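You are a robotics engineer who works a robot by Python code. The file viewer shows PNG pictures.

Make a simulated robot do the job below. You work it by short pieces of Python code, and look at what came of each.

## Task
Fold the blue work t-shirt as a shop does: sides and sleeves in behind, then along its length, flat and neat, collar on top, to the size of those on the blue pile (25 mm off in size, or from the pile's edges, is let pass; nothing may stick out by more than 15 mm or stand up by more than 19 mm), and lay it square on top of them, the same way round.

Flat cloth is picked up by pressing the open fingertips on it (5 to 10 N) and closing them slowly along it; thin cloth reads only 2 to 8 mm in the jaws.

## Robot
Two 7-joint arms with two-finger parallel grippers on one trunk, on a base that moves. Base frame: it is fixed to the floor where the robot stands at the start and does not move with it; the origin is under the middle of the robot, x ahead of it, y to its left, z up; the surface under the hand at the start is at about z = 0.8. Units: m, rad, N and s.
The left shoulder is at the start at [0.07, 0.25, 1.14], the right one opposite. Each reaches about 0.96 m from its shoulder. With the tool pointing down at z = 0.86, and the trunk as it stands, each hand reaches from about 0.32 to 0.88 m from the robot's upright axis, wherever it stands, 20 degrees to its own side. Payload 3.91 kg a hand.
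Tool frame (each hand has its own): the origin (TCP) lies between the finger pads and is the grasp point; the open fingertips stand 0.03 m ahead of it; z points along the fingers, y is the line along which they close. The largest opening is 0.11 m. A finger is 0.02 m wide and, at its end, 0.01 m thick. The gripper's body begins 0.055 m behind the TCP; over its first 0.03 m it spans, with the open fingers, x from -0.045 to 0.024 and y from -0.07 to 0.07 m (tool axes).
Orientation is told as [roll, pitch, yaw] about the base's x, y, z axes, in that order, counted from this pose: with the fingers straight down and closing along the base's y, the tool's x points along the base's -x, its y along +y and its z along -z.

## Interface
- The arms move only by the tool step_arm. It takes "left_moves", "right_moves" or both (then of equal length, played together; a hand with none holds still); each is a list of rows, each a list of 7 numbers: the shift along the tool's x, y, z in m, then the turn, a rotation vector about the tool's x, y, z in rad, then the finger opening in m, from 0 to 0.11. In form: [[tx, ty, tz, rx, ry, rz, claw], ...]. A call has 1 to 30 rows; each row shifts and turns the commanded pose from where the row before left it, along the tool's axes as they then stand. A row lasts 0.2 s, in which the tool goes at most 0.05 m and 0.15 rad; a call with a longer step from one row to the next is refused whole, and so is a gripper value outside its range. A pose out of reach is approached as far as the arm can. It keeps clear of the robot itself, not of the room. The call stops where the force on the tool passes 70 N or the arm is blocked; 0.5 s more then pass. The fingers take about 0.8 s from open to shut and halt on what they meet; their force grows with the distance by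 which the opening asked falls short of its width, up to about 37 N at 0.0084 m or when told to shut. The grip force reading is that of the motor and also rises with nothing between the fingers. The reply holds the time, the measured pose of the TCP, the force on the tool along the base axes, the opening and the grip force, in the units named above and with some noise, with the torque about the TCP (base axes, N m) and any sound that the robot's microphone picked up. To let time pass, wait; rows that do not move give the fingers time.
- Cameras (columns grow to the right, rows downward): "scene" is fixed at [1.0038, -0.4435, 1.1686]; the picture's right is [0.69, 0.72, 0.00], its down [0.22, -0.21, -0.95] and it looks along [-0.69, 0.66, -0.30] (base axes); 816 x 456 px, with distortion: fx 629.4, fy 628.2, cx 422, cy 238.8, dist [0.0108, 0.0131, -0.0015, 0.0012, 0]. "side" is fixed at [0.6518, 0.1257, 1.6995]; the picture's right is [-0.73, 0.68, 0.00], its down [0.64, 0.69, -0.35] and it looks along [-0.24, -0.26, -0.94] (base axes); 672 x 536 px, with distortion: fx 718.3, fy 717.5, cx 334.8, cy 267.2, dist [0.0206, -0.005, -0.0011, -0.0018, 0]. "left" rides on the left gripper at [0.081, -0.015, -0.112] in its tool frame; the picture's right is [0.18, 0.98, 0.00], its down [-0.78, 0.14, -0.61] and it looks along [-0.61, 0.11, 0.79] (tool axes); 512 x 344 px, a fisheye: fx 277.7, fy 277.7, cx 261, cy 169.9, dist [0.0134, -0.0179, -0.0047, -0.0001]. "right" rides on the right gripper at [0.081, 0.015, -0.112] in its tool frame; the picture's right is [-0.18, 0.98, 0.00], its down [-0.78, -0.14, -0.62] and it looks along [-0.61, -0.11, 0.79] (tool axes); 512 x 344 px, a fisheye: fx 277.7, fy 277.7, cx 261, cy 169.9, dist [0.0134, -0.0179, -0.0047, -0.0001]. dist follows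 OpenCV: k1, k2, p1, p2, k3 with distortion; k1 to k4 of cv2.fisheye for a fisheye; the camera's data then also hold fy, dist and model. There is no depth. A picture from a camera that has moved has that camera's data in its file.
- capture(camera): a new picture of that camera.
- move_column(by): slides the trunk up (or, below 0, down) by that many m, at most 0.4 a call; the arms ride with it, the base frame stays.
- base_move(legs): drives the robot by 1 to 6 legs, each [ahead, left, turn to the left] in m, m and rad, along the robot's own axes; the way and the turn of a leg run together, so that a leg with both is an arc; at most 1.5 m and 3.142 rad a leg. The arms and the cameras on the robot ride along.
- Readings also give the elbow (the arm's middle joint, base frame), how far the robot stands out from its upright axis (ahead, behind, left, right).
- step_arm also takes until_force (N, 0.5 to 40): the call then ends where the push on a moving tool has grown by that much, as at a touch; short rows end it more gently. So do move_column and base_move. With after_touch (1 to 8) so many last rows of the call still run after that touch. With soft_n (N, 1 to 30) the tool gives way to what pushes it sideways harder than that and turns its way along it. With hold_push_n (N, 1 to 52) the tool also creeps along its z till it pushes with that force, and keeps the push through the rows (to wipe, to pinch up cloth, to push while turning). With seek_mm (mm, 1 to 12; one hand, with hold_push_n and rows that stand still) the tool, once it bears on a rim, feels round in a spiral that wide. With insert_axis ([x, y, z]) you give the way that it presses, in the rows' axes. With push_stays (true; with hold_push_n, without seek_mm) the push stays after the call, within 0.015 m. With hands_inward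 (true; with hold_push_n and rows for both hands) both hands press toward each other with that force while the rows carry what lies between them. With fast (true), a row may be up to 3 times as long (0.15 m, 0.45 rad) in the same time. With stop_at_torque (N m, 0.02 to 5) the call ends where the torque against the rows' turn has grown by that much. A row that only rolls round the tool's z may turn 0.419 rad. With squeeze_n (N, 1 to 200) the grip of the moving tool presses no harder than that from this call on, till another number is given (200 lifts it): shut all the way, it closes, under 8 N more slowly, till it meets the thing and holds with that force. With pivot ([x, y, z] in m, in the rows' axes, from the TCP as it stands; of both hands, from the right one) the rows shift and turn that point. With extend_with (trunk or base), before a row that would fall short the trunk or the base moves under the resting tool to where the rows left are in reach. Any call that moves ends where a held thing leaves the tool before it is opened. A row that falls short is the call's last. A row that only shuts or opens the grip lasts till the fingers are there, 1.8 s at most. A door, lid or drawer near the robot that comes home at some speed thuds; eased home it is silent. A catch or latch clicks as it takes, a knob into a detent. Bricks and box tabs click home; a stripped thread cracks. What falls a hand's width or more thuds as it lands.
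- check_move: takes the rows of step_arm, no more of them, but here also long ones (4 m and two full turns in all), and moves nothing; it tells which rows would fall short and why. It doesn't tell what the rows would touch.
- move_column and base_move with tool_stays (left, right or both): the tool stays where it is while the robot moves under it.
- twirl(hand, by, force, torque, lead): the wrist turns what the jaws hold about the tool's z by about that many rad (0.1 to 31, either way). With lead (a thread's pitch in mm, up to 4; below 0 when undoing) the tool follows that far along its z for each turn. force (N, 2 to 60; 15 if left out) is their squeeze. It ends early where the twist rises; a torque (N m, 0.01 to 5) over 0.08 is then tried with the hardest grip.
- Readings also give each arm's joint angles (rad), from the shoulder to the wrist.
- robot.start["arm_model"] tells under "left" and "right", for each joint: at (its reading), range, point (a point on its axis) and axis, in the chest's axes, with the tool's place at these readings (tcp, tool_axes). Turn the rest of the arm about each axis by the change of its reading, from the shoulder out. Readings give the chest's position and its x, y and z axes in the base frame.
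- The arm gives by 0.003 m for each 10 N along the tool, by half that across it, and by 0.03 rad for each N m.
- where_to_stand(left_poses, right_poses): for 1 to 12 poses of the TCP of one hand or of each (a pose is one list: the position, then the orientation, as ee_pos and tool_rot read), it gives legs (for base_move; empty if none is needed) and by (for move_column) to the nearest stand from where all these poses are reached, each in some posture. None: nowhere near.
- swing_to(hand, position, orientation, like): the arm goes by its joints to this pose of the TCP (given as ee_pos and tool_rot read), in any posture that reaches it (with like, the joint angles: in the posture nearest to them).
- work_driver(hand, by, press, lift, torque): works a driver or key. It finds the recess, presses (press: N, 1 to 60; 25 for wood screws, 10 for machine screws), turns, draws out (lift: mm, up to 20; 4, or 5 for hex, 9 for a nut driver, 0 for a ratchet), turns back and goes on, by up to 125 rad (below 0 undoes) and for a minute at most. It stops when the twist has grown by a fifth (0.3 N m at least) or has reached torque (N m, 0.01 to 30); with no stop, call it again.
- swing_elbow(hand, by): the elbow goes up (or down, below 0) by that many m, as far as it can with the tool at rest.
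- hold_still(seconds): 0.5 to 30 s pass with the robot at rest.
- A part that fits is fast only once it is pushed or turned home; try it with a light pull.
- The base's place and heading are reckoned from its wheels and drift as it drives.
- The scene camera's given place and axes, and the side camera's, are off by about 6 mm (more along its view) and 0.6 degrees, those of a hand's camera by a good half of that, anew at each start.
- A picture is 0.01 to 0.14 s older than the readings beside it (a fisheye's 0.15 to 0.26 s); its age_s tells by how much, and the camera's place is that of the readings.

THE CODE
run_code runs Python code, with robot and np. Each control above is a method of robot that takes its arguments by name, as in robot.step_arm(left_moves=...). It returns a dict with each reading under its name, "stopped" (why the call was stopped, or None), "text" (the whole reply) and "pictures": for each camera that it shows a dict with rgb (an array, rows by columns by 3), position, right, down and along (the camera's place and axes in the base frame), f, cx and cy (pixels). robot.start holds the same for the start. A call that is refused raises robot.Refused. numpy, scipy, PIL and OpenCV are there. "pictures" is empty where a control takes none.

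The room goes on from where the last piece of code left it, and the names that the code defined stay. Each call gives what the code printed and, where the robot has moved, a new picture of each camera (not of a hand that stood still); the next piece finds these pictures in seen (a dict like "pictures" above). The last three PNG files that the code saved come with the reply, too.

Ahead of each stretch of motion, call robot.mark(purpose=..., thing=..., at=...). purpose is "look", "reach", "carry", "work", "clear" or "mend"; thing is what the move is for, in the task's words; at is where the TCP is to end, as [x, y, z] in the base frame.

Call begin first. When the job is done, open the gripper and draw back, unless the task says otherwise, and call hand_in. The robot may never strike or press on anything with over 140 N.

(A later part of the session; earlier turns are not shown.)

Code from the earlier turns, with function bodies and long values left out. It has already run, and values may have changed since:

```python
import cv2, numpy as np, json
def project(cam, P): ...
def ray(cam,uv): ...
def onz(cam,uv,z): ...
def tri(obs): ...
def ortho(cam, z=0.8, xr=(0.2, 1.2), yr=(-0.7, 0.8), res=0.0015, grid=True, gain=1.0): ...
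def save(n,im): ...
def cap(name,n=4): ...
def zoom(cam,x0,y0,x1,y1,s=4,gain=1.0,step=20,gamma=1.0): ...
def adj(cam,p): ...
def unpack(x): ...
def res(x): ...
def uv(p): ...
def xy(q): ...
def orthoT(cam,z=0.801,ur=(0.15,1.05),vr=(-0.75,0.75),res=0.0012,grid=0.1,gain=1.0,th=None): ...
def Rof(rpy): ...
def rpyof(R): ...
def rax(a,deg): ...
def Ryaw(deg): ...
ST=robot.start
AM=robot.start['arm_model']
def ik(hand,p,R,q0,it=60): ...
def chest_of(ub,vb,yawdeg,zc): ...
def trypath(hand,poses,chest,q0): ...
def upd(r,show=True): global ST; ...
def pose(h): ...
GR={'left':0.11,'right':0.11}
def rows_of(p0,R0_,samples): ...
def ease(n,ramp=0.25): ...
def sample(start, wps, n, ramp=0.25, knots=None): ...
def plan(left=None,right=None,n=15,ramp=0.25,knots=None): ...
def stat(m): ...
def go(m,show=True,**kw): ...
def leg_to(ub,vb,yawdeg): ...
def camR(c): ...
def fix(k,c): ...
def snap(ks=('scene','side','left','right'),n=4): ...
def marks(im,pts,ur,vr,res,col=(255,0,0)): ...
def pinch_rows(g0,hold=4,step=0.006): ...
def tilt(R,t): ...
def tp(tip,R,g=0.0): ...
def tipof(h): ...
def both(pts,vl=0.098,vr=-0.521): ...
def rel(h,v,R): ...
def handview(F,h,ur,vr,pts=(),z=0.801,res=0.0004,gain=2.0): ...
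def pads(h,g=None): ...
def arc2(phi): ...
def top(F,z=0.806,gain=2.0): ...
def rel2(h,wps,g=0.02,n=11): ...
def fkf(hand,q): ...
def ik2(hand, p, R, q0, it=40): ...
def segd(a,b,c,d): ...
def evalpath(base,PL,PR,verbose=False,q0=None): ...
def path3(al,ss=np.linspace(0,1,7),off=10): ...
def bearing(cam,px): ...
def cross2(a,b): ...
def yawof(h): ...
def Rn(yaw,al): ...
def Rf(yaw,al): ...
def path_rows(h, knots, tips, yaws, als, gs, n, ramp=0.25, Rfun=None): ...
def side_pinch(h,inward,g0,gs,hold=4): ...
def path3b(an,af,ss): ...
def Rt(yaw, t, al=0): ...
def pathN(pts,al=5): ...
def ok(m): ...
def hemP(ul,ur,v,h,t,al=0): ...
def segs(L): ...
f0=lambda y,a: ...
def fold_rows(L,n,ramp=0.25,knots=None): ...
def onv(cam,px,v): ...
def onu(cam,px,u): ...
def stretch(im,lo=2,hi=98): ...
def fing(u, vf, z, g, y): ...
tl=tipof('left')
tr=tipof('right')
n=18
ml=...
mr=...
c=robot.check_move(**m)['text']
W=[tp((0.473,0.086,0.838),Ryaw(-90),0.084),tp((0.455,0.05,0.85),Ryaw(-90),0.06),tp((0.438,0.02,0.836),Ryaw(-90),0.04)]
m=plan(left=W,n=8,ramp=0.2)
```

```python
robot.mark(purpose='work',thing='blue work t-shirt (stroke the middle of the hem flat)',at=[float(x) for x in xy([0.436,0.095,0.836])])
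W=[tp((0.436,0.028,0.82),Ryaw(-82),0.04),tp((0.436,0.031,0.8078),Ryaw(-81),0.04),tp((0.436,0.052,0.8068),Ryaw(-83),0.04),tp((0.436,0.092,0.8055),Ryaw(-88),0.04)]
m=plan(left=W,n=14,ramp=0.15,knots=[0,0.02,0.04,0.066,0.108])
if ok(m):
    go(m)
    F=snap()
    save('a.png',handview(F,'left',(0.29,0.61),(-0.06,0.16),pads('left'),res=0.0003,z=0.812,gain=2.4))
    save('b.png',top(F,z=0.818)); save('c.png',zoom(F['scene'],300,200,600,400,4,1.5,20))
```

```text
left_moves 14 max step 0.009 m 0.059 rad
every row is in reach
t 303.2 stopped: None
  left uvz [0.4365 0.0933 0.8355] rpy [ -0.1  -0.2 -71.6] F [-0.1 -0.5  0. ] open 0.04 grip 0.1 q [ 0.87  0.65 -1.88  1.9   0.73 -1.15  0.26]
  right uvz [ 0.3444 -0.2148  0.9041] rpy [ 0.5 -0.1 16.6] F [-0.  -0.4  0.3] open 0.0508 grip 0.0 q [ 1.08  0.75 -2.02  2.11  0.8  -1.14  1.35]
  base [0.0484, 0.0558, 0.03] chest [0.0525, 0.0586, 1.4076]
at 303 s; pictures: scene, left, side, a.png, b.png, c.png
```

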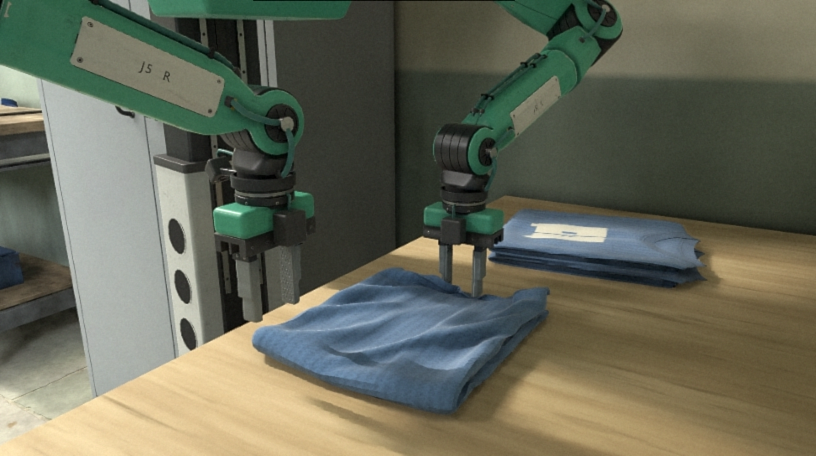

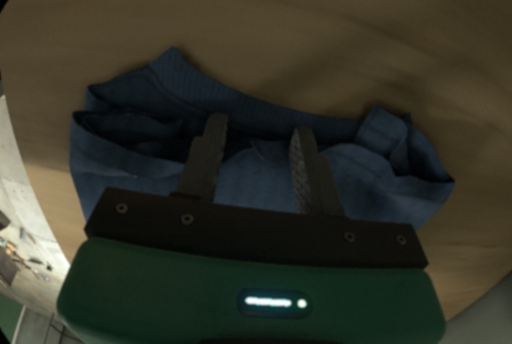

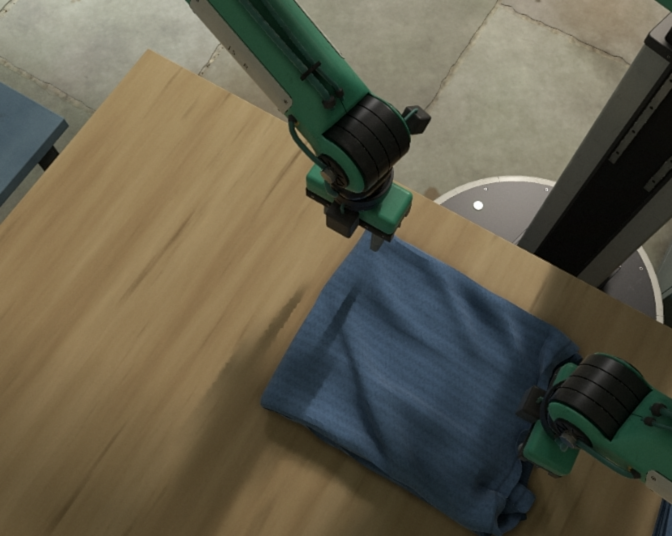

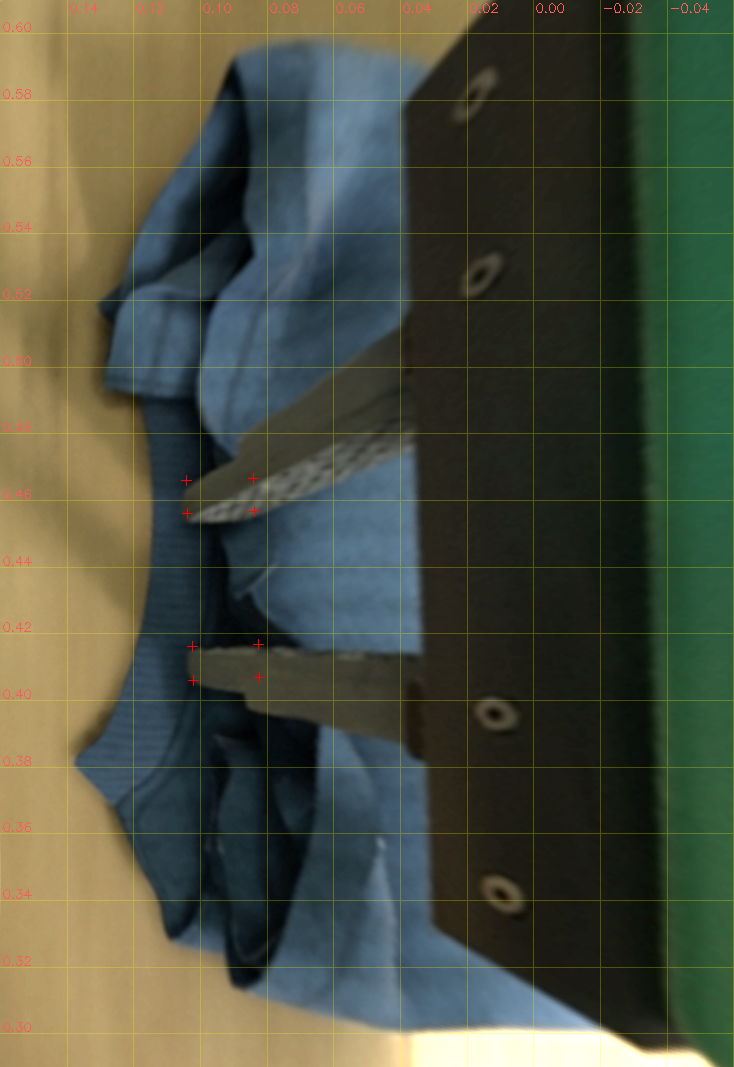

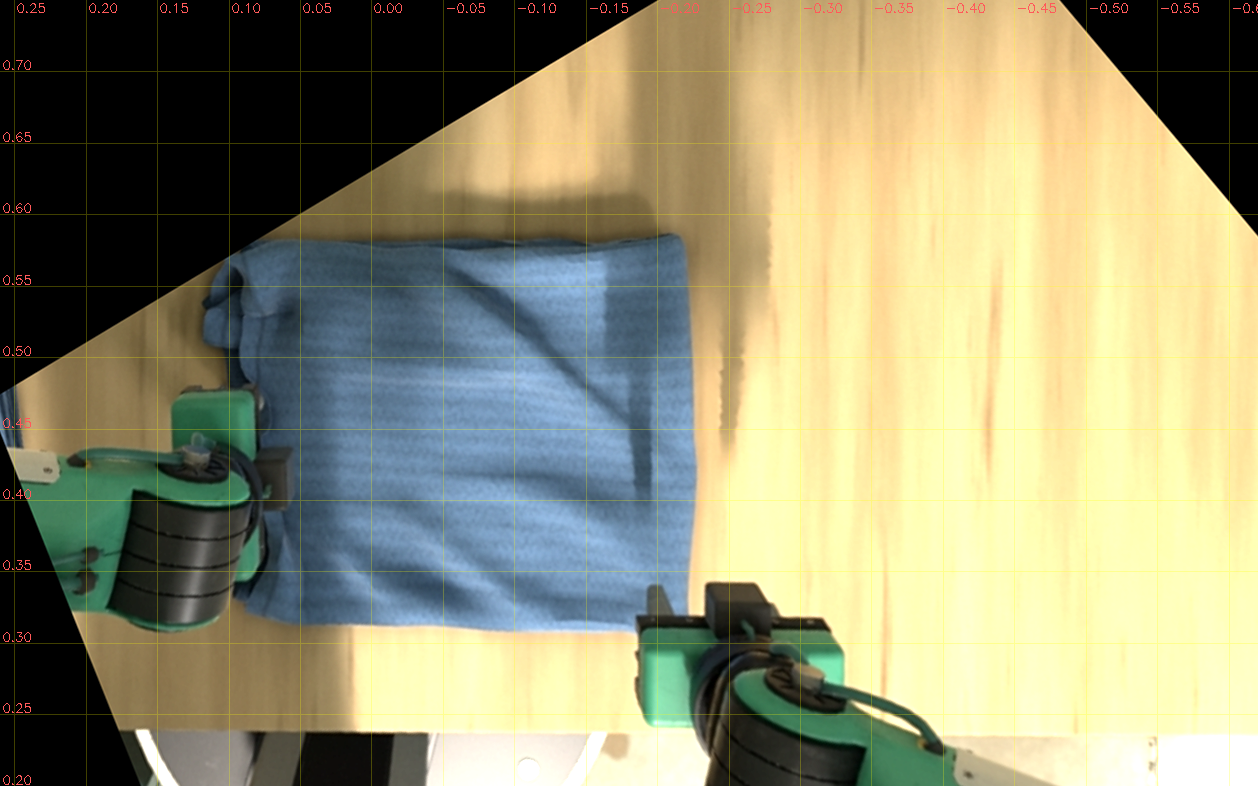

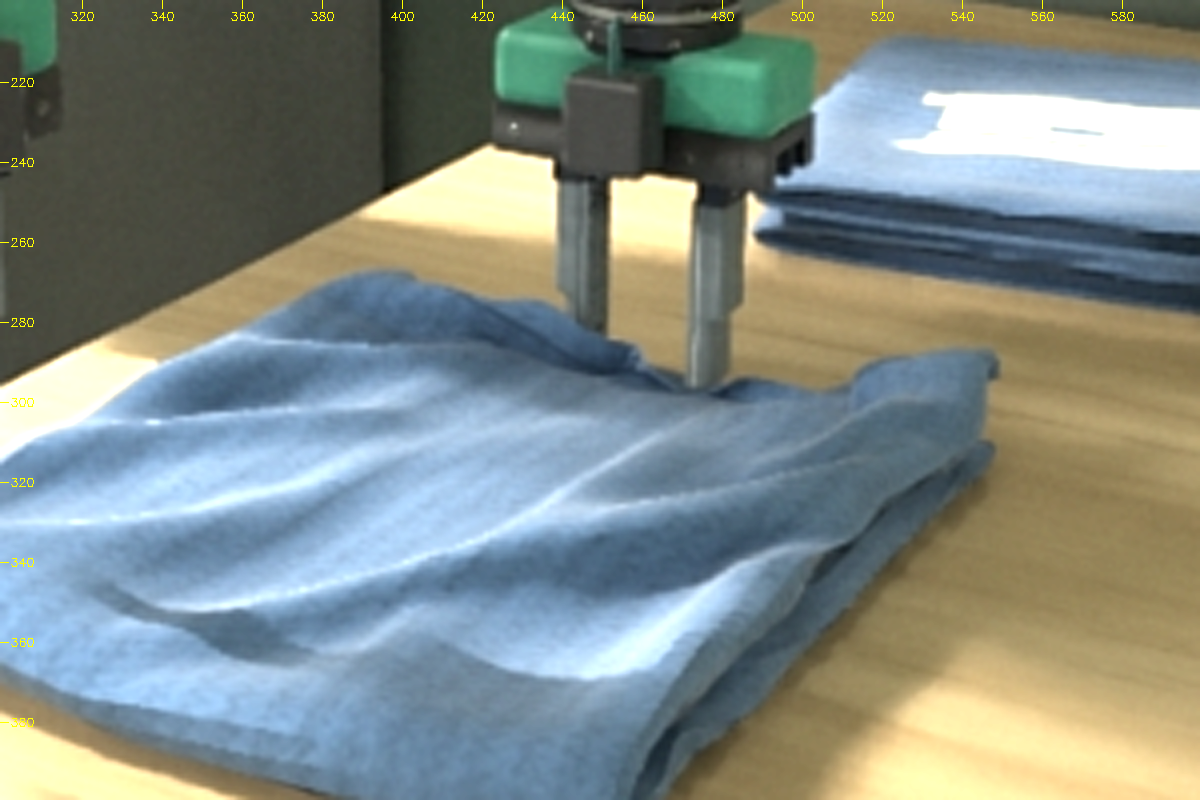

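```python
PA=np.array([np.cos(np.radians(10)),np.sin(np.radians(10)),0]); PB=np.array([-PA[1],PA[0],0])
def ab(a,b,z): return a*PA+b*PB+np.array([0,0,z])
def toab(p): return np.array([p@PA,p@PB,p[2]])
def Rp(yaw,th): return rax(xy(PB),-th)@Ryaw(yaw)
def layP(L,bc=0.3055,hw=0.099):
    return [tp(ab(a,bc+hw,z),Rp(-80,t)) for a,z,t in L],[tp(ab(a,bc-hw,z),Rp(100,t)) for a,z,t in L]
LAY=[(0.81,1.185,0),(0.78,1.125,5),(0.70,1.095,15),(0.63,1.045,25),(0.54,0.945,40),(0.475,0.86,50),(0.42,0.88,50)]
qs={'left':np.array([1.4,0.5,-1.9,1.5,1.4,-1.2,-0.3]),'right':np.array([1.4,0.3,-1.9,1.5,1.4,-1.4,0.0])}
for st in [(0.065,0.04,15,1.45),(0.10,0.07,15,1.45),(0.10,0.07,25,1.45),(0.15,0.10,20,1.45),(0.15,0.10,30,1.45),(0.15,0.10,30,1.50),(0.12,0.05,25,1.41),(0.18,0.14,25,1.48)]:
    print(st,evalpath(st,*layP(LAY),False,qs))
print(evalpath((0.15,0.10,25,1.45),*layP(LAY),True,qs))
```

```text
(0.065, 0.04, 15, 1.45) (np.float64(0.008847221035238707), np.float64(0.1980050217735412), np.float64(0.141322401245808), {'left': array([-1.27, -1.27,  0.55]), 'right': array([-0.84, -0.84,  0.85])})
(0.1, 0.07, 15, 1.45) (np.float64(0.00019098910126584038), np.float64(0.1980078704100098), np.float64(0.12477745130841468), {'left': array([-1.11, -1.11,  0.57]), 'right': array([-0.61, -0.61,  0.93])})
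(0.1, 0.07, 25, 1.45) (np.float64(0.0003811682110759499), np.float64(0.1979313942173264), np.float64(0.1382414851049887), {'left': array([-1.23, -1.23,  0.38]), 'right': array([-0.44, -0.44,  1.07])})
(0.15, 0.1, 20, 1.45) (np.float64(0.00017835897745762614), np.float64(0.19799411717818424), np.float64(0.11030372212559315), {'left': array([-0.99, -0.99,  0.52]), 'right': array([-0.33, -0.33,  1.08])})
(0.15, 0.1, 30, 1.45) (np.float64(0.0002297679009575365), np.float64(0.19800070610334583), np.float64(0.12183490748680353), {'left': array([-1.1 , -1.1 ,  0.36]), 'right': array([-0.21, -0.21,  1.18])})
(0.15, 0.1, 30, 1.5) (np.float64(0.0002240342256925002), np.float64(0.19800061157855675), np.float64(0.1479433261278693), {'left': array([-1.11, -1.11,  0.43]), 'right': array([-0.22, -0.22,  1.13])})
(0.12, 0.05, 25, 1.41) (np.float64(0.0003878589141749376), np.float64(0.19799277329253512), np.float64(0.12097394693657725), {'left': array([-1.22, -1.22,  0.36]), 'right': array([-0.39, -0.39,  1.08])})
(0.18, 0.14, 25, 1.48) (np.float64(0.0001503580182868553), np.float64(0.19800228377330273), np.float64(0.1283785500664793), {'left': array([-0.9 , -0.9 ,  0.51]), 'right': array([-0.17, -0.17,  1.16])})
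l [0.727 0.539 1.215] e 0.000 [ 1.61  0.43 -1.77  1.23  1.66 -1.41 -1.04] elb [0.38 0.65 1.46]
r [0.762 0.344 1.215] e 0.000 [ 1.57  0.29 -1.7   1.33  1.61 -1.45 -0.27] elb [ 0.71 -0.02  1.45]
l [0.695 0.533 1.155] e 0.000 [ 1.54  0.52 -1.82  1.42  1.54 -1.24 -0.92] elb [0.35 0.67 1.44]
r [0.73  0.338 1.155] e 0.000 [ 1.52  0.3  -1.78  1.47  1.46 -1.33 -0.11] elb [ 0.71 -0.03  1.43]
l [0.611 0.519 1.124] e 0.000 [ 1.53  0.73 -1.9   1.82  1.23 -1.07 -0.63] elb [0.28 0.71 1.43]
r [0.646 0.324 1.124] e 0.000 [ 1.52  0.28 -1.89  1.76  1.19 -1.31  0.28] elb [ 0.71 -0.02  1.43]
l [0.538 0.506 1.072] e 0.000 [ 1.4   0.87 -1.98  2.06  0.75 -0.97 -0.32] elb [0.22 0.73 1.4 ]
r [0.572 0.311 1.072] e 0.000 [ 1.45  0.17 -2.03  1.9   0.9  -1.4   0.62] elb [0.69 0.02 1.4 ]
l [0.443 0.489 0.968] e 0.000 [ 0.99  0.97 -2.01  2.1  -0.12 -0.94  0.1 ] elb [0.15 0.73 1.31]
r [0.477 0.294 0.968] e 0.000 [ 1.21 -0.08 -2.27  1.83  0.57 -1.64  0.98] elb [0.63 0.1  1.3 ]
l [0.375 0.477 0.879] e 0.000 [ 0.65  0.94 -1.99  1.91 -0.7  -0.98  0.43] elb [0.11 0.7  1.25]
r [0.409 0.282 0.879] e 0.000 [ 0.95 -0.26 -2.47  1.56  0.42 -1.77  1.11] elb [0.54 0.13 1.21]
l [0.321 0.467 0.899] e 0.000 [ 0.6   1.02 -2.02  2.02 -0.8  -1.05  0.44] elb [0.07 0.71 1.26]
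r [0.355 0.272 0.899] e 0.000 [ 0.89 -0.31 -2.46  1.62  0.44 -1.89  1.14] elb [0.52 0.14 1.2 ]
(np.float64(0.0001823868718585384), np.float64(0.1980010173639788), np.float64(0.11512422547176424), {'left': array([-1.04, -1.04,  0.44]), 'right': array([-0.27, -0.27,  1.14])})
at 303 s; pictures: none, as the robot has not moved
```

```python
def ev2(base,PL,PR,q0,sub=1):
    c,Rc=chest_of(*base); q=dict(q0); worst={'left':0,'right':0}; E=[]; lim=9
    for i,(a,b) in enumerate(zip(PL,PR)):
        for h,(p,R,g) in (('left',a),('right',b)):
            qq,e,pts,t=ik2(h,Rc.T@(xy(p)-c),Rc.T@R,q[h],80); q[h]=qq; worst[h]=max(worst[h],e)
            rg=np.array(AM[h]['range']); lim=min(lim,np.min(np.minimum(qq-rg[:,0],rg[:,1]-qq)))
            if h=='left': E.append(uv(Rc@pts[3]+c))
    E=np.array(E)
    return 'errL %.3f errR %.3f  elbow vmax %.2f umin %.2f  joint margin %.2f'%(worst['left'],worst['right'],E[:,1].max(),E[:,0].min(),lim)
for ub,vb in [(0.065,0.04),(0.10,0.0),(0.10,0.04),(0.10,0.07),(0.15,0.0),(0.15,0.05),(0.15,0.10)]:
    for hd in (0,10,20,30):
        st=(ub,vb,hd,1.43); print(st,ev2(st,*layP(LAY),qs))
```

```text
(0.065, 0.04, 0, 1.43) errL 0.000 errR 0.106  elbow vmax 0.69 umin 0.19  joint margin 0.06
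(0.065, 0.04, 10, 1.43) errL 0.000 errR 0.034  elbow vmax 0.69 umin 0.11  joint margin 0.06
(0.065, 0.04, 20, 1.43) errL 0.000 errR 0.000  elbow vmax 0.68 umin 0.02  joint margin 0.06
(0.065, 0.04, 30, 1.43) errL 0.275 errR 0.000  elbow vmax 0.47 umin 0.11  joint margin -1.11
(0.1, 0.0, 0, 1.43) errL 0.000 errR 0.130  elbow vmax 0.65 umin 0.17  joint margin 0.06
(0.1, 0.0, 10, 1.43) errL 0.000 errR 0.050  elbow vmax 0.65 umin 0.12  joint margin 0.06
(0.1, 0.0, 20, 1.43) errL 0.000 errR 0.000  elbow vmax 0.65 umin 0.02  joint margin 0.06
(0.1, 0.0, 30, 1.43) errL 0.000 errR 0.000  elbow vmax 0.63 umin -0.05  joint margin 0.06
(0.1, 0.04, 0, 1.43) errL 0.000 errR 0.093  elbow vmax 0.69 umin 0.20  joint margin 0.06
(0.1, 0.04, 10, 1.43) errL 0.000 errR 0.016  elbow vmax 0.69 umin 0.13  joint margin 0.06
(0.1, 0.04, 20, 1.43) errL 0.000 errR 0.000  elbow vmax 0.68 umin 0.04  joint margin 0.06
(0.1, 0.04, 30, 1.43) errL 0.000 errR 0.000  elbow vmax 0.67 umin -0.03  joint margin 0.13
(0.1, 0.07, 0, 1.43) errL 0.000 errR 0.066  elbow vmax 0.72 umin 0.22  joint margin 0.06
(0.1, 0.07, 10, 1.43) errL 0.000 errR 0.000  elbow vmax 0.72 umin 0.15  joint margin 0.06
(0.1, 0.07, 20, 1.43) errL 0.000 errR 0.000  elbow vmax 0.71 umin 0.06  joint margin 0.06
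(0.1, 0.07, 30, 1.43) errL 0.000 errR 0.000  elbow vmax 0.69 umin -0.01  joint margin 0.15
(0.15, 0.0, 0, 1.43) errL 0.000 errR 0.118  elbow vmax 0.65 umin 0.18  joint margin 0.06
(0.15, 0.0, 10, 1.43) errL 0.000 errR 0.032  elbow vmax 0.66 umin 0.16  joint margin 0.06
(0.15, 0.0, 20, 1.43) errL 0.000 errR 0.000  elbow vmax 0.65 umin 0.06  joint margin 0.06
(0.15, 0.0, 30, 1.43) errL 0.000 errR 0.000  elbow vmax 0.64 umin -0.03  joint margin 0.06
(0.15, 0.05, 0, 1.43) errL 0.000 errR 0.068  elbow vmax 0.70 umin 0.21  joint margin 0.06
(0.15, 0.05, 10, 1.43) errL 0.000 errR 0.000  elbow vmax 0.71 umin 0.18  joint margin 0.06
(0.15, 0.05, 20, 1.43) errL 0.000 errR 0.000  elbow vmax 0.70 umin 0.08  joint margin 0.06
(0.15, 0.05, 30, 1.43) errL 0.000 errR 0.000  elbow vmax 0.69 umin -0.00  joint margin 0.06
(0.15, 0.1, 0, 1.43) errL 0.000 errR 0.013  elbow vmax 0.75 umin 0.25  joint margin 0.06
(0.15, 0.1, 10, 1.43) errL 0.000 errR 0.000  elbow vmax 0.75 umin 0.20  joint margin 0.06
(0.15, 0.1, 20, 1.43) errL 0.000 errR 0.000  elbow vmax 0.74 umin 0.11  joint margin 0.06
(0.15, 0.1, 30, 1.43) errL 0.000 errR 0.000  elbow vmax 0.73 umin 0.04  joint margin 0.06
at 303 s; pictures: none, as the robot has not moved
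```

```python
print(ev2((0.11,0.02,25,1.43),*layP(LAY),qs))
robot.mark(purpose='reach',thing='blue work t-shirt (the fold)',at=[float(x) for x in xy([0.545,-0.218,0.885])])
tl=tipof('left'); tr=tipof('right'); n=17
f1=lambda y,t: Rt(y,t)
ml=path_rows('left',[0,0.17,0.55,0.85,1],[tl,(0.44,0.095,0.85),(0.50,-0.06,0.895),(0.542,-0.20,0.885),(0.545,-0.212,0.856)],[yawof('left'),-92,-138,-175,-180],[0,0,4,9,10],[0.04]*5,n,0.2,f1)
mr=path_rows('right',[0,0.5,1],[tr,tr,(0.347,-0.212,0.856)],[0,0,0],[0,2,10],[0.05,0.05,0.04],n,0.2,f1)
m={'left_moves':ml,'right_moves':mr}
stat(m); c=robot.check_move(**m)['text']; print(c)
if 'every row is in reach' in c:
    go(m,fast=True)
    F=snap()
    save('a.png',np.hstack([handview(F,'left',(0.44,0.62),(-0.28,-0.10),pads('left'),res=0.0003,z=0.812,gain=2.2),handview(F,'right',(0.27,0.45),(-0.28,-0.10),pads('right'),res=0.0003,z=0.812,gain=2.0)]))
    save('b.png',orthoT(F['right'],z=0.812,ur=(0.25,0.65),vr=(-0.3,0.2),res=0.0006,grid=0.02,gain=2.0)); save('c.png',zoom(F['scene'],200,230,600,456,3,1.5,20))
```

```text
errL 0.000 errR 0.000  elbow vmax 0.66 umin -0.00  joint margin 0.06
left_moves 17 max step 0.045 m 0.191 rad
right_moves 17 max step 0.004 m 0.025 rad
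every row is in reach
t 307.6 stopped: None
  left uvz [ 0.5446 -0.2188  0.8838] rpy [ -10.3    0.  -163.6] F [-0.1 -0.2  0.2] open 0.04 grip 0.1 q [ 1.12 -0.2  -1.91  0.93  1.32 -1.31 -1.62]
  right uvz [ 0.3464 -0.2175  0.8855] rpy [ 9.8  0.  16.5] F [-0.1 -0.3  0.1] open 0.0418 grip 0.1 q [ 1.04  0.82 -2.    2.05  0.85 -0.93  1.23]
  base [0.0484, 0.0558, 0.03] chest [0.0535, 0.0562, 1.4081]
at 308 s; pictures: scene, right, left, side, a.png, b.png, c.png
```

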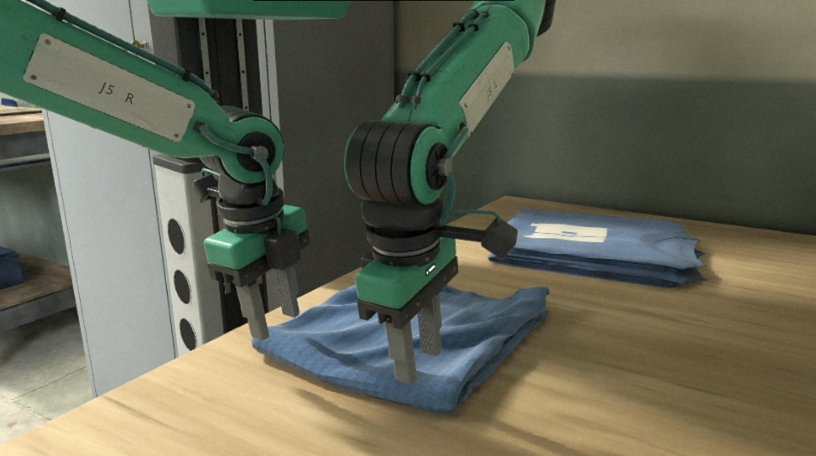

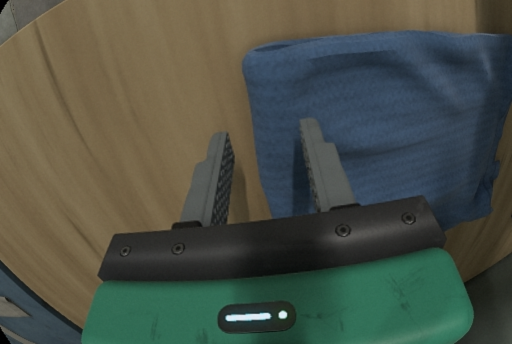

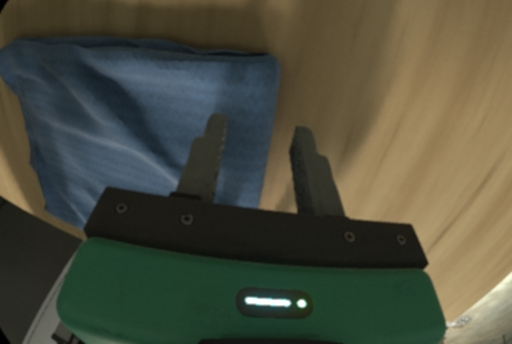

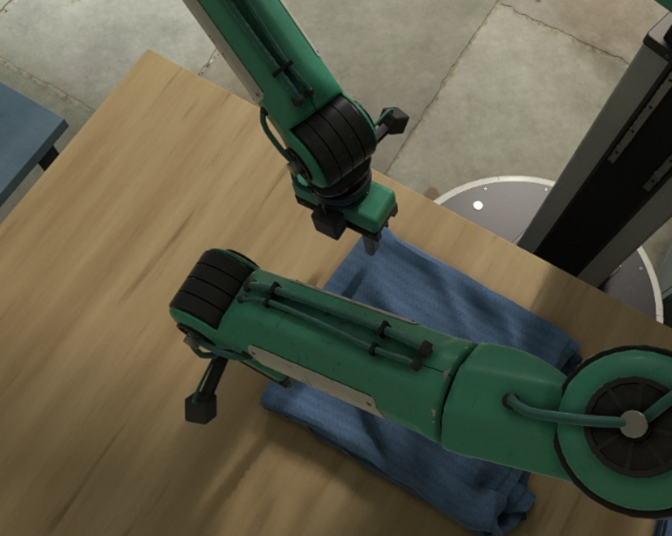

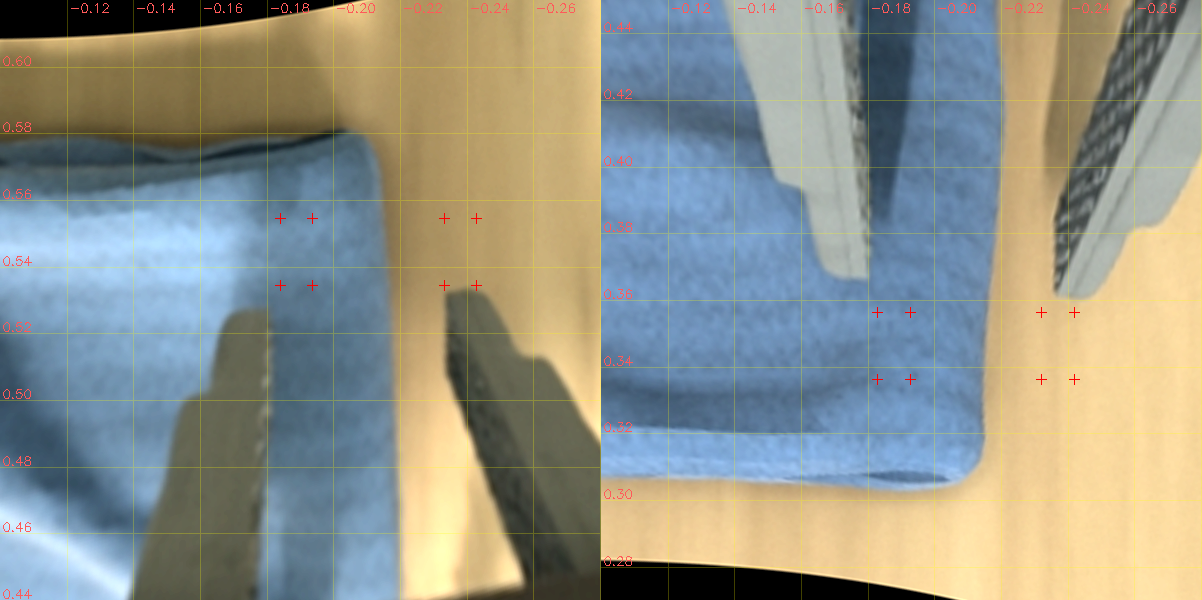

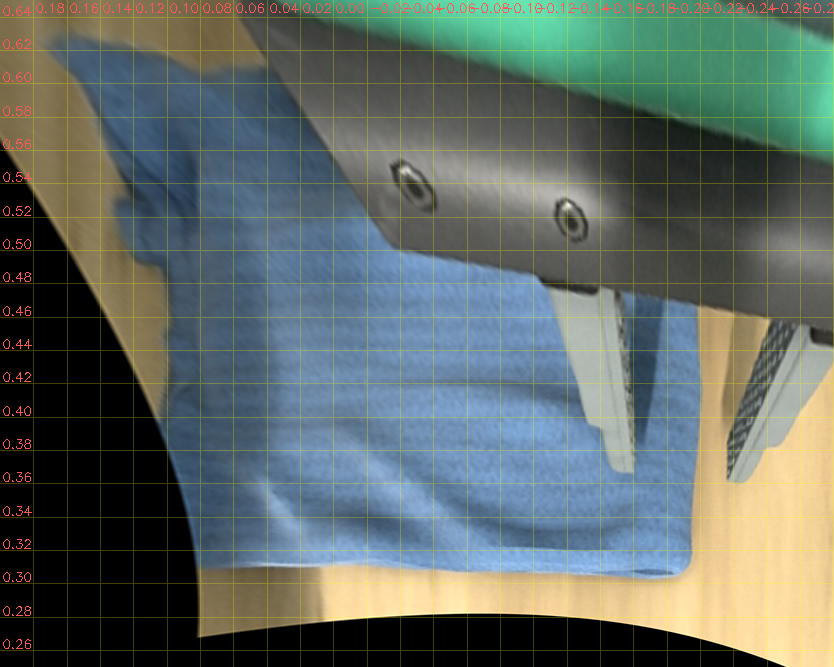

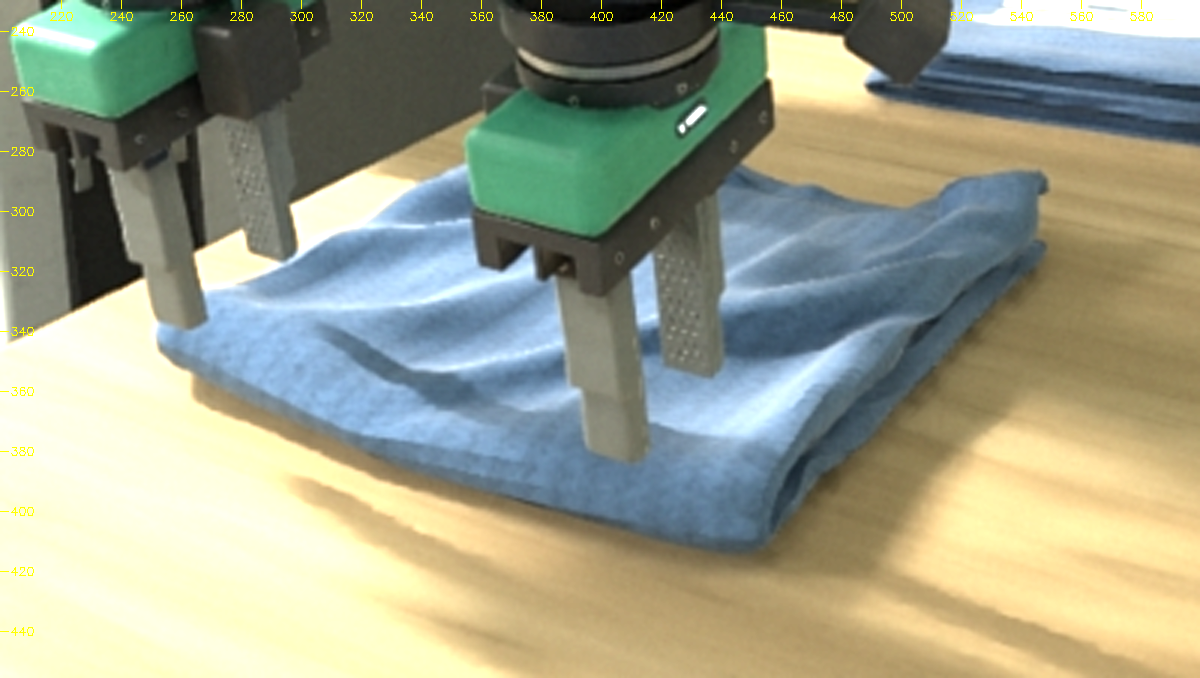

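```python
robot.mark(purpose='reach',thing='blue work t-shirt (the fold)',at=[float(x) for x in xy([0.541,-0.213,0.833])])
T0={h:(uv(np.array(ST[h+'_contact_force'])),uv(np.array(ST[h+'_ft_torque']))) for h in GR}
m=plan(left=[tp((0.541,-0.2105,0.83),Rt(-180,8),0.042),tp((0.541,-0.2098,0.807),Rt(-180,8),0.042)],right=[tp((0.344,-0.2095,0.83),Rt(0,8),0.042),tp((0.344,-0.2088,0.807),Rt(0,8),0.042)],n=6,ramp=0.3)
go(m,False)
go({'left_moves':[[0,0,0,0,0,0,0.042]]*5,'right_moves':[[0,0,0,0,0,0,0.042]]*5},hold_push_n=5)
for h in GR: print(h,tipof(h).round(4),'dF',(uv(np.array(ST[h+'_contact_force']))-T0[h][0]).round(2),'dT',(uv(np.array(ST[h+'_ft_torque']))-T0[h][1]).round(3))
F=snap()
save('a.png',np.hstack([zoom(F['left'],130,20,400,220,3,2.0,0),zoom(F['right'],130,20,400,220,3,2.0,0)])); save('c.png',zoom(F['scene'],220,290,520,456,4,1.5,20))
```

```text
t 310.4 stopped: None
  left uvz [ 0.5406 -0.213   0.8345] rpy [-7.900e+00  1.000e-01 -1.636e+02] F [ 0.1 -0.6  2.9] open 0.043 grip 0.0 q [ 1.05 -0.22 -1.95  0.84  1.3  -1.19 -1.66]
  right uvz [ 0.3448 -0.2129  0.8356] rpy [ 8.1  0.1 16.6] F [-0.5 -1.1  3.1] open 0.0415 grip 0.1 q [ 0.97  0.74 -2.03  1.93  0.78 -0.89  1.25]
  base [0.0484, 0.0558, 0.03] chest [0.0531, 0.0564, 1.4087]
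left [ 0.5406 -0.2089  0.8048] dF [ 0.2  -0.37  2.7 ] dT [ 0.042 -0.033 -0.02 ]
right [ 0.3448 -0.2087  0.8059] dF [-0.45 -0.81  3.  ] dT [0.088 0.016 0.01 ]
at 310 s; pictures: scene, right, left, side, a.png, c.png
```

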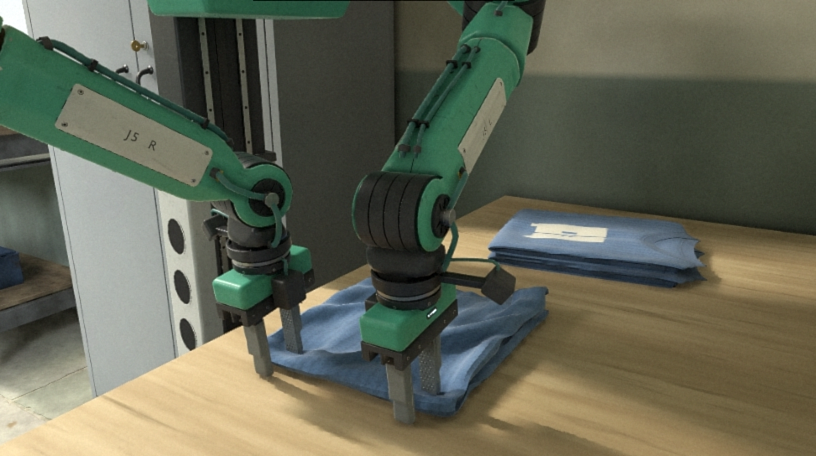

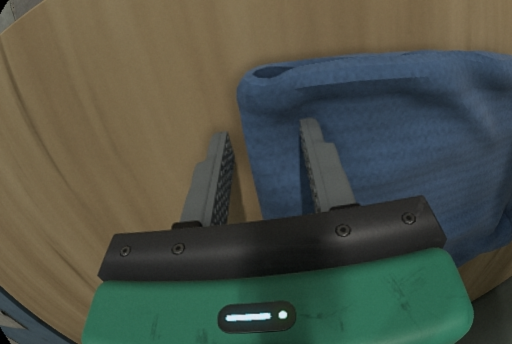

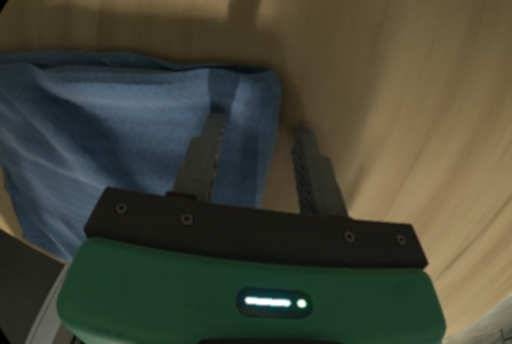

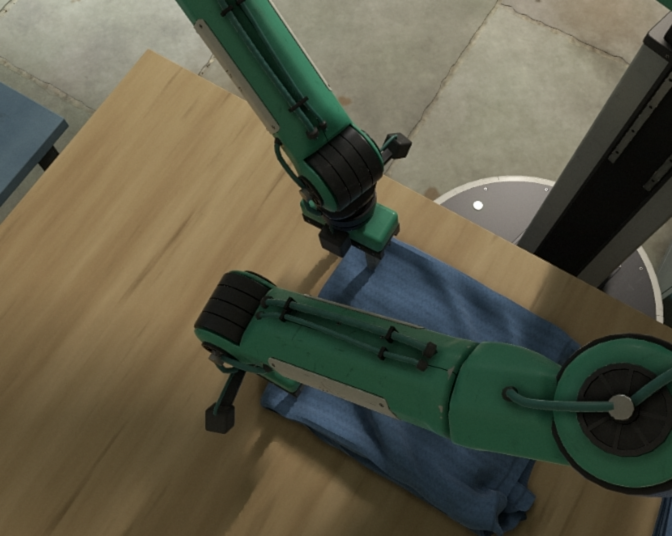

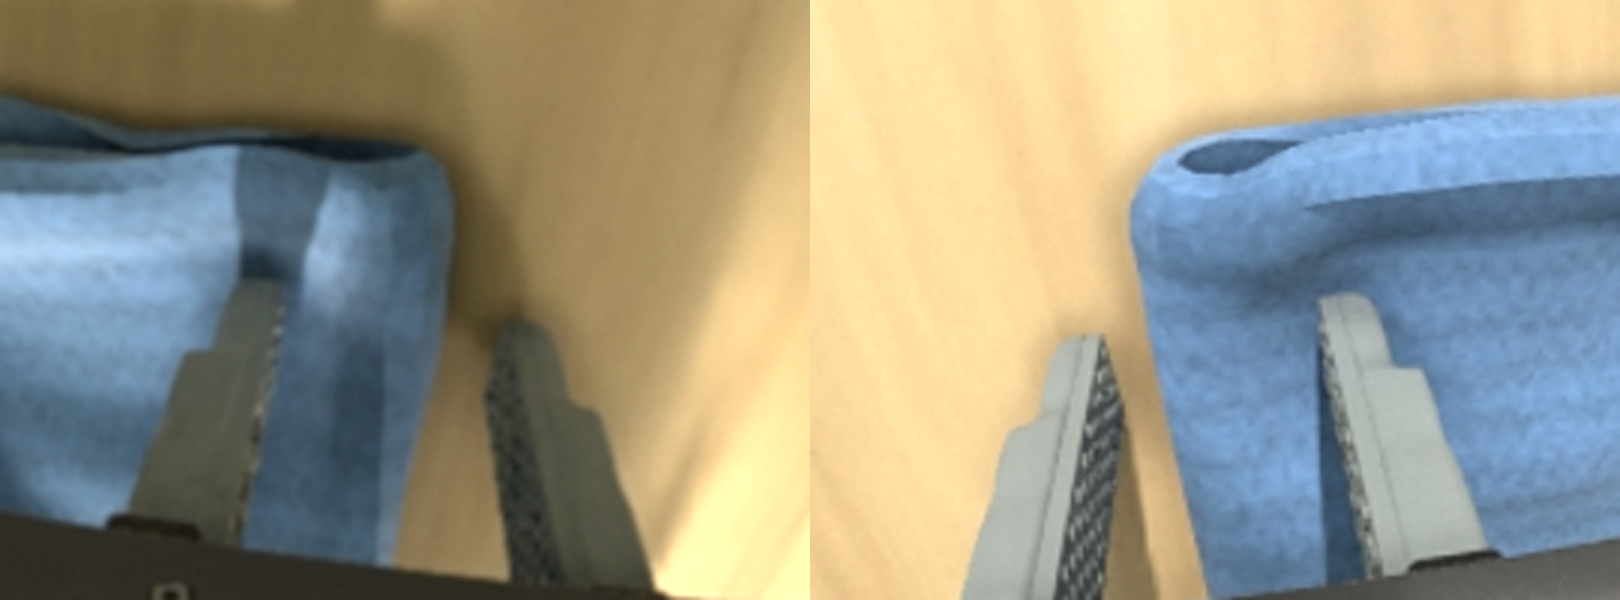

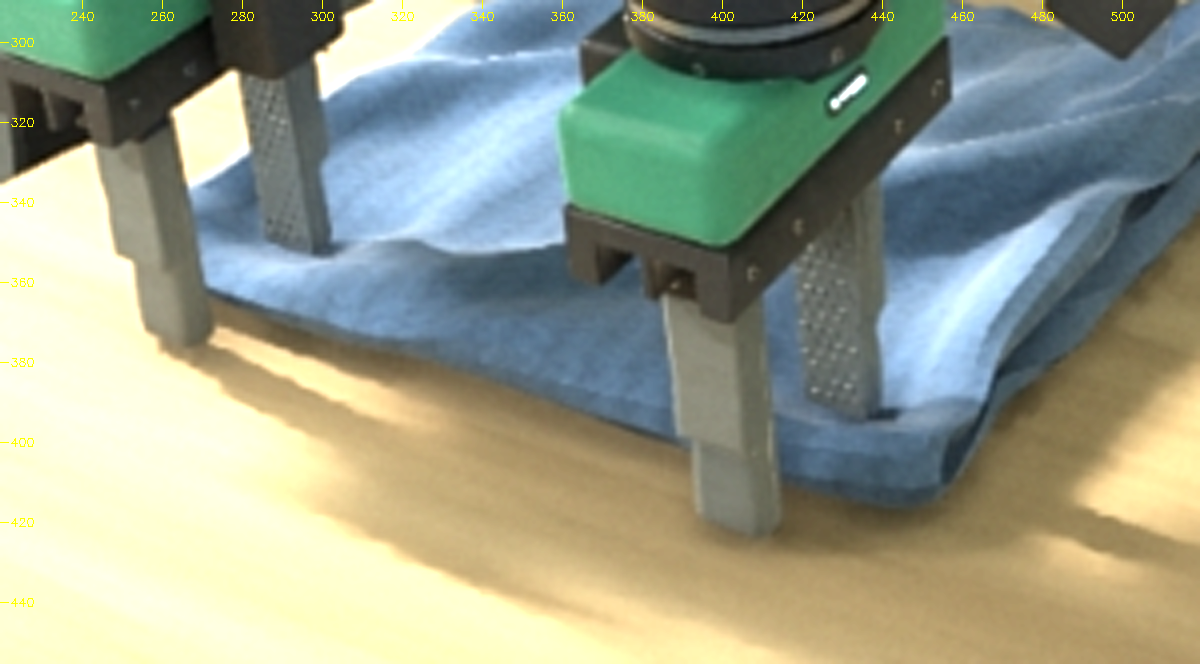

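```python
robot.mark(purpose='reach',thing='blue work t-shirt (pinch the fold)',at=[float(x) for x in xy([0.541,-0.196,0.837])])
m={}
for h in ('left','right'):
    p,R=pose(h); t=tipof(h); y=uv(R[:,1]); y=y*np.sign(y[1]); S=[]; g0=0.042
    for g in (0.036,0.030,0.024,0.018,0.012):
        S.append(tp(t+y*(g0-g)/2,R,g))
    e=tp(t+y*(g0-0.009)/2,R,0.006); S+=[e,(e[0],e[1],0),(e[0],e[1],0)]
    m[h+'_moves']=rows_of(p,R,S)
stat(m)
go(m,hold_push_n=6)
for h in GR: print(h,tipof(h).round(4))
F=snap()
save('a.png',np.hstack([zoom(F['left'],130,20,400,220,3,2.0,0),zoom(F['right'],130,20,400,220,3,2.0,0)])); save('c.png',zoom(F['scene'],220,290,520,456,4,1.5,20))
```

```text
left_moves 8 max step 0.003 m 0.000 rad
right_moves 8 max step 0.003 m 0.000 rad
t 316.9 stopped: None
  left uvz [ 0.5408 -0.1978  0.8364] rpy [-7.800e+00 -1.000e-01 -1.637e+02] F [-0.9 -1.1  5.8] open 0.0085 grip 19.7 q [ 1.06 -0.17 -1.95  0.92  1.29 -1.2  -1.63]
  right uvz [ 0.344  -0.1966  0.8366] rpy [ 8.3 -0.1 16.6] F [ 0.3 -1.5  4.9] open 0.0088 grip 14.2 q [ 0.96  0.72 -2.01  1.93  0.77 -0.92  1.28]
  base [0.0484, 0.0558, 0.03] chest [0.0524, 0.0565, 1.4085]
left [ 0.5407 -0.1938  0.8067]
right [ 0.3441 -0.1923  0.8069]
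at 317 s; pictures: scene, right, left, side, a.png, c.png
```

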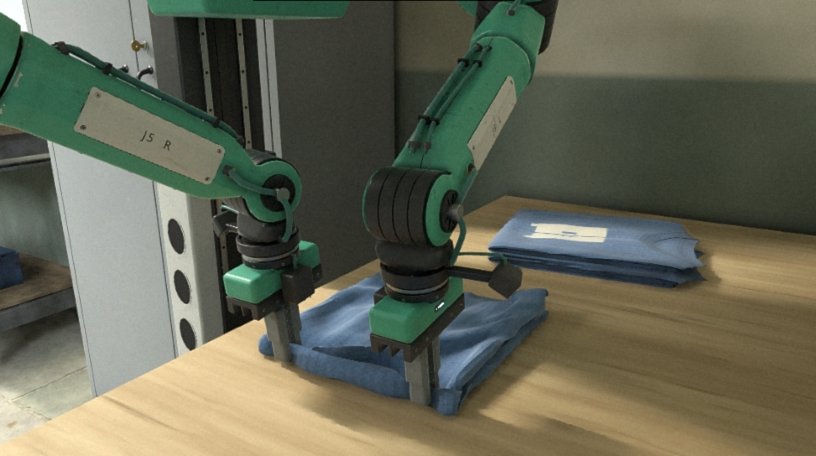

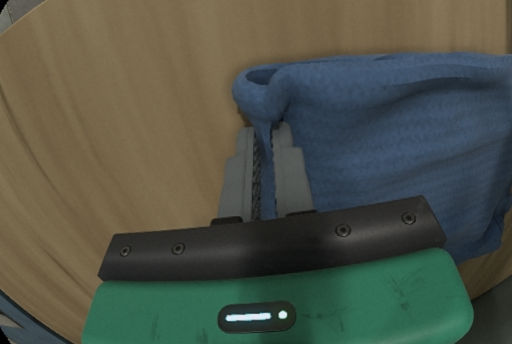

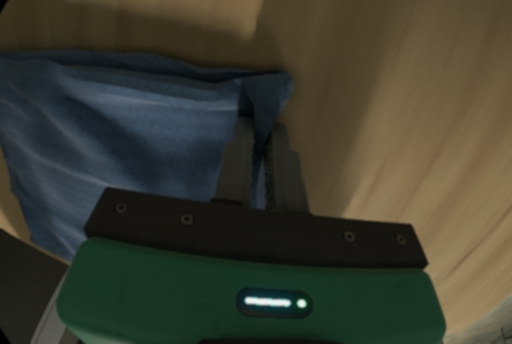

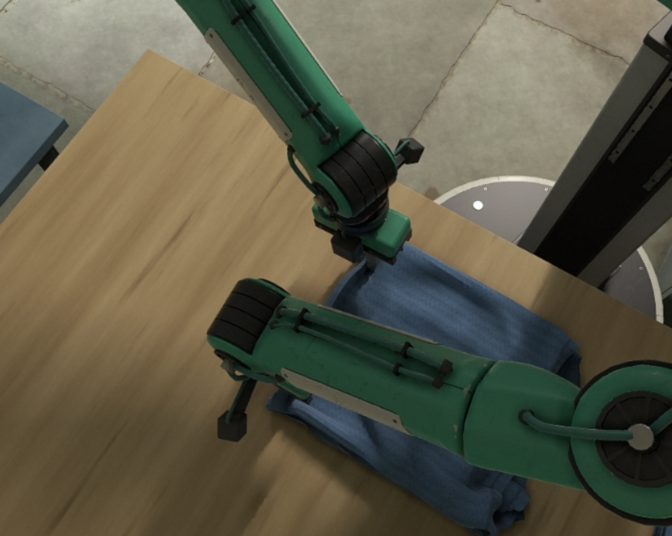

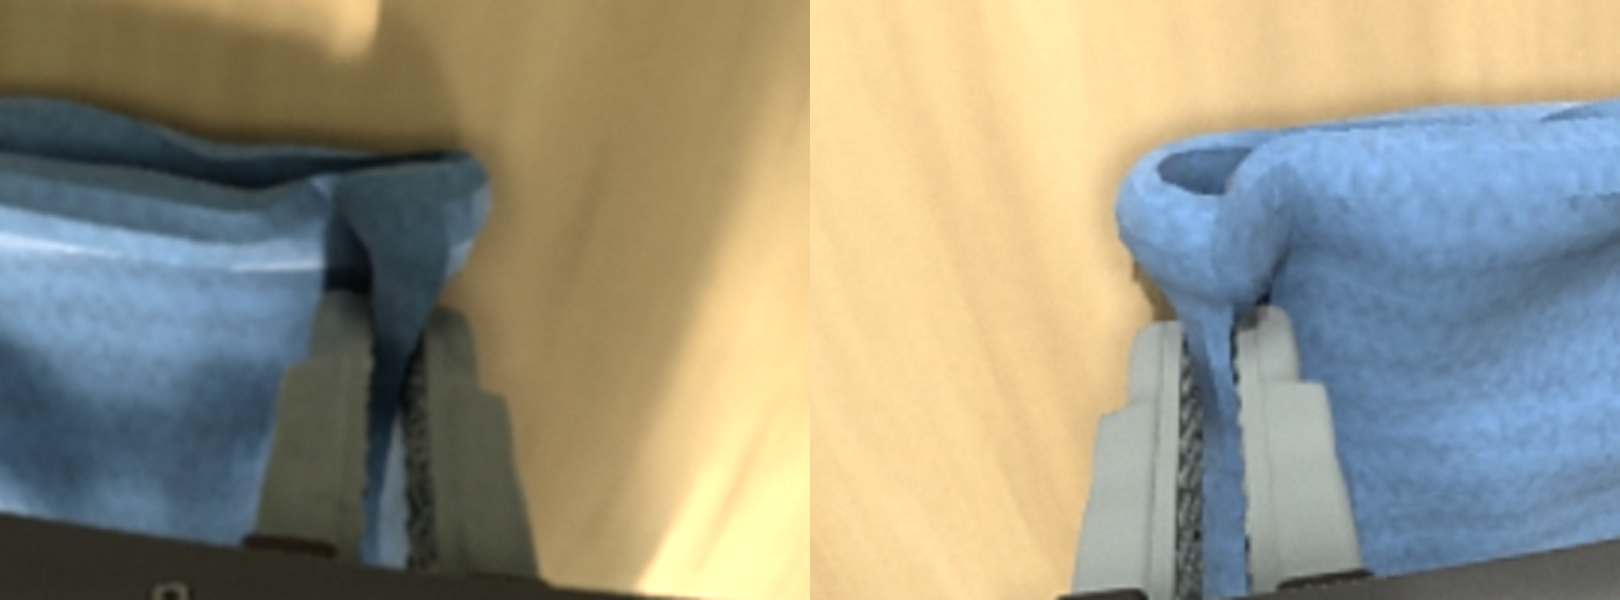

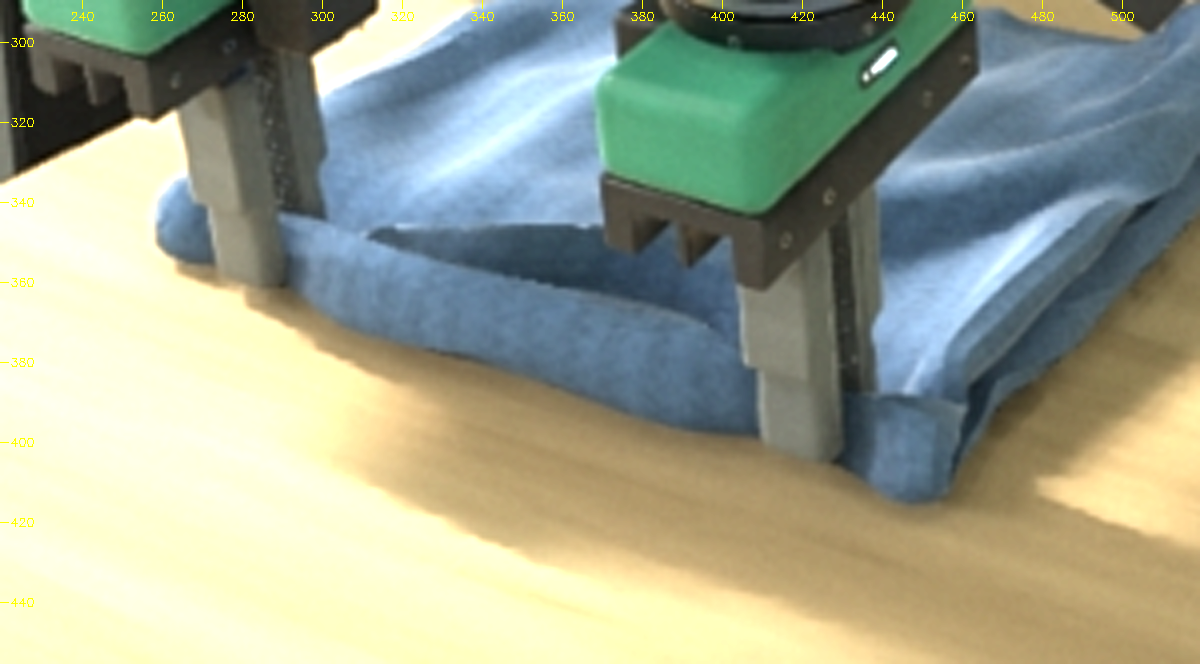

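```python
robot.mark(purpose='carry',thing='blue work t-shirt',at=[float(x) for x in xy([0.541,-0.135,0.985])])
m=fold_rows([(0.541,0.344,-0.183,0.85,14),(0.542,0.344,-0.13,0.955,14)],9)
if ok(m):
    go(m)
    F=snap()
    save('a.png',np.hstack([zoom(F['left'],0,0,400,230,2,2.2,0),zoom(F['right'],130,0,512,230,2,2.0,0)])); save('c.png',zoom(F['scene'],200,180,600,456,3,1.5,20))
```

```text
left_moves 9 max step 0.025 m 0.051 rad
right_moves 9 max step 0.025 m 0.047 rad
every row is in reach
t 319.1 stopped: None
  left uvz [ 0.5412 -0.1362  0.9817] rpy [-1.400e+01  1.000e-01 -1.632e+02] F [-0.5 -0.2 -0.9] open 0.008 grip 17.9 q [ 1.31  0.04 -1.88  1.41  1.38 -1.46 -1.43]
  right uvz [ 0.3452 -0.1357  0.9821] rpy [13.3  0.3 16.2] F [ 0.3 -0.4 -0.5] open 0.0077 grip 10.0 q [ 1.12  0.71 -1.91  2.26  0.93 -1.11  1.42]
  base [0.0483, 0.0558, 0.03] chest [0.0536, 0.0574, 1.4083]
at 320 s; pictures: scene, right, left, side, a.png, c.png
```

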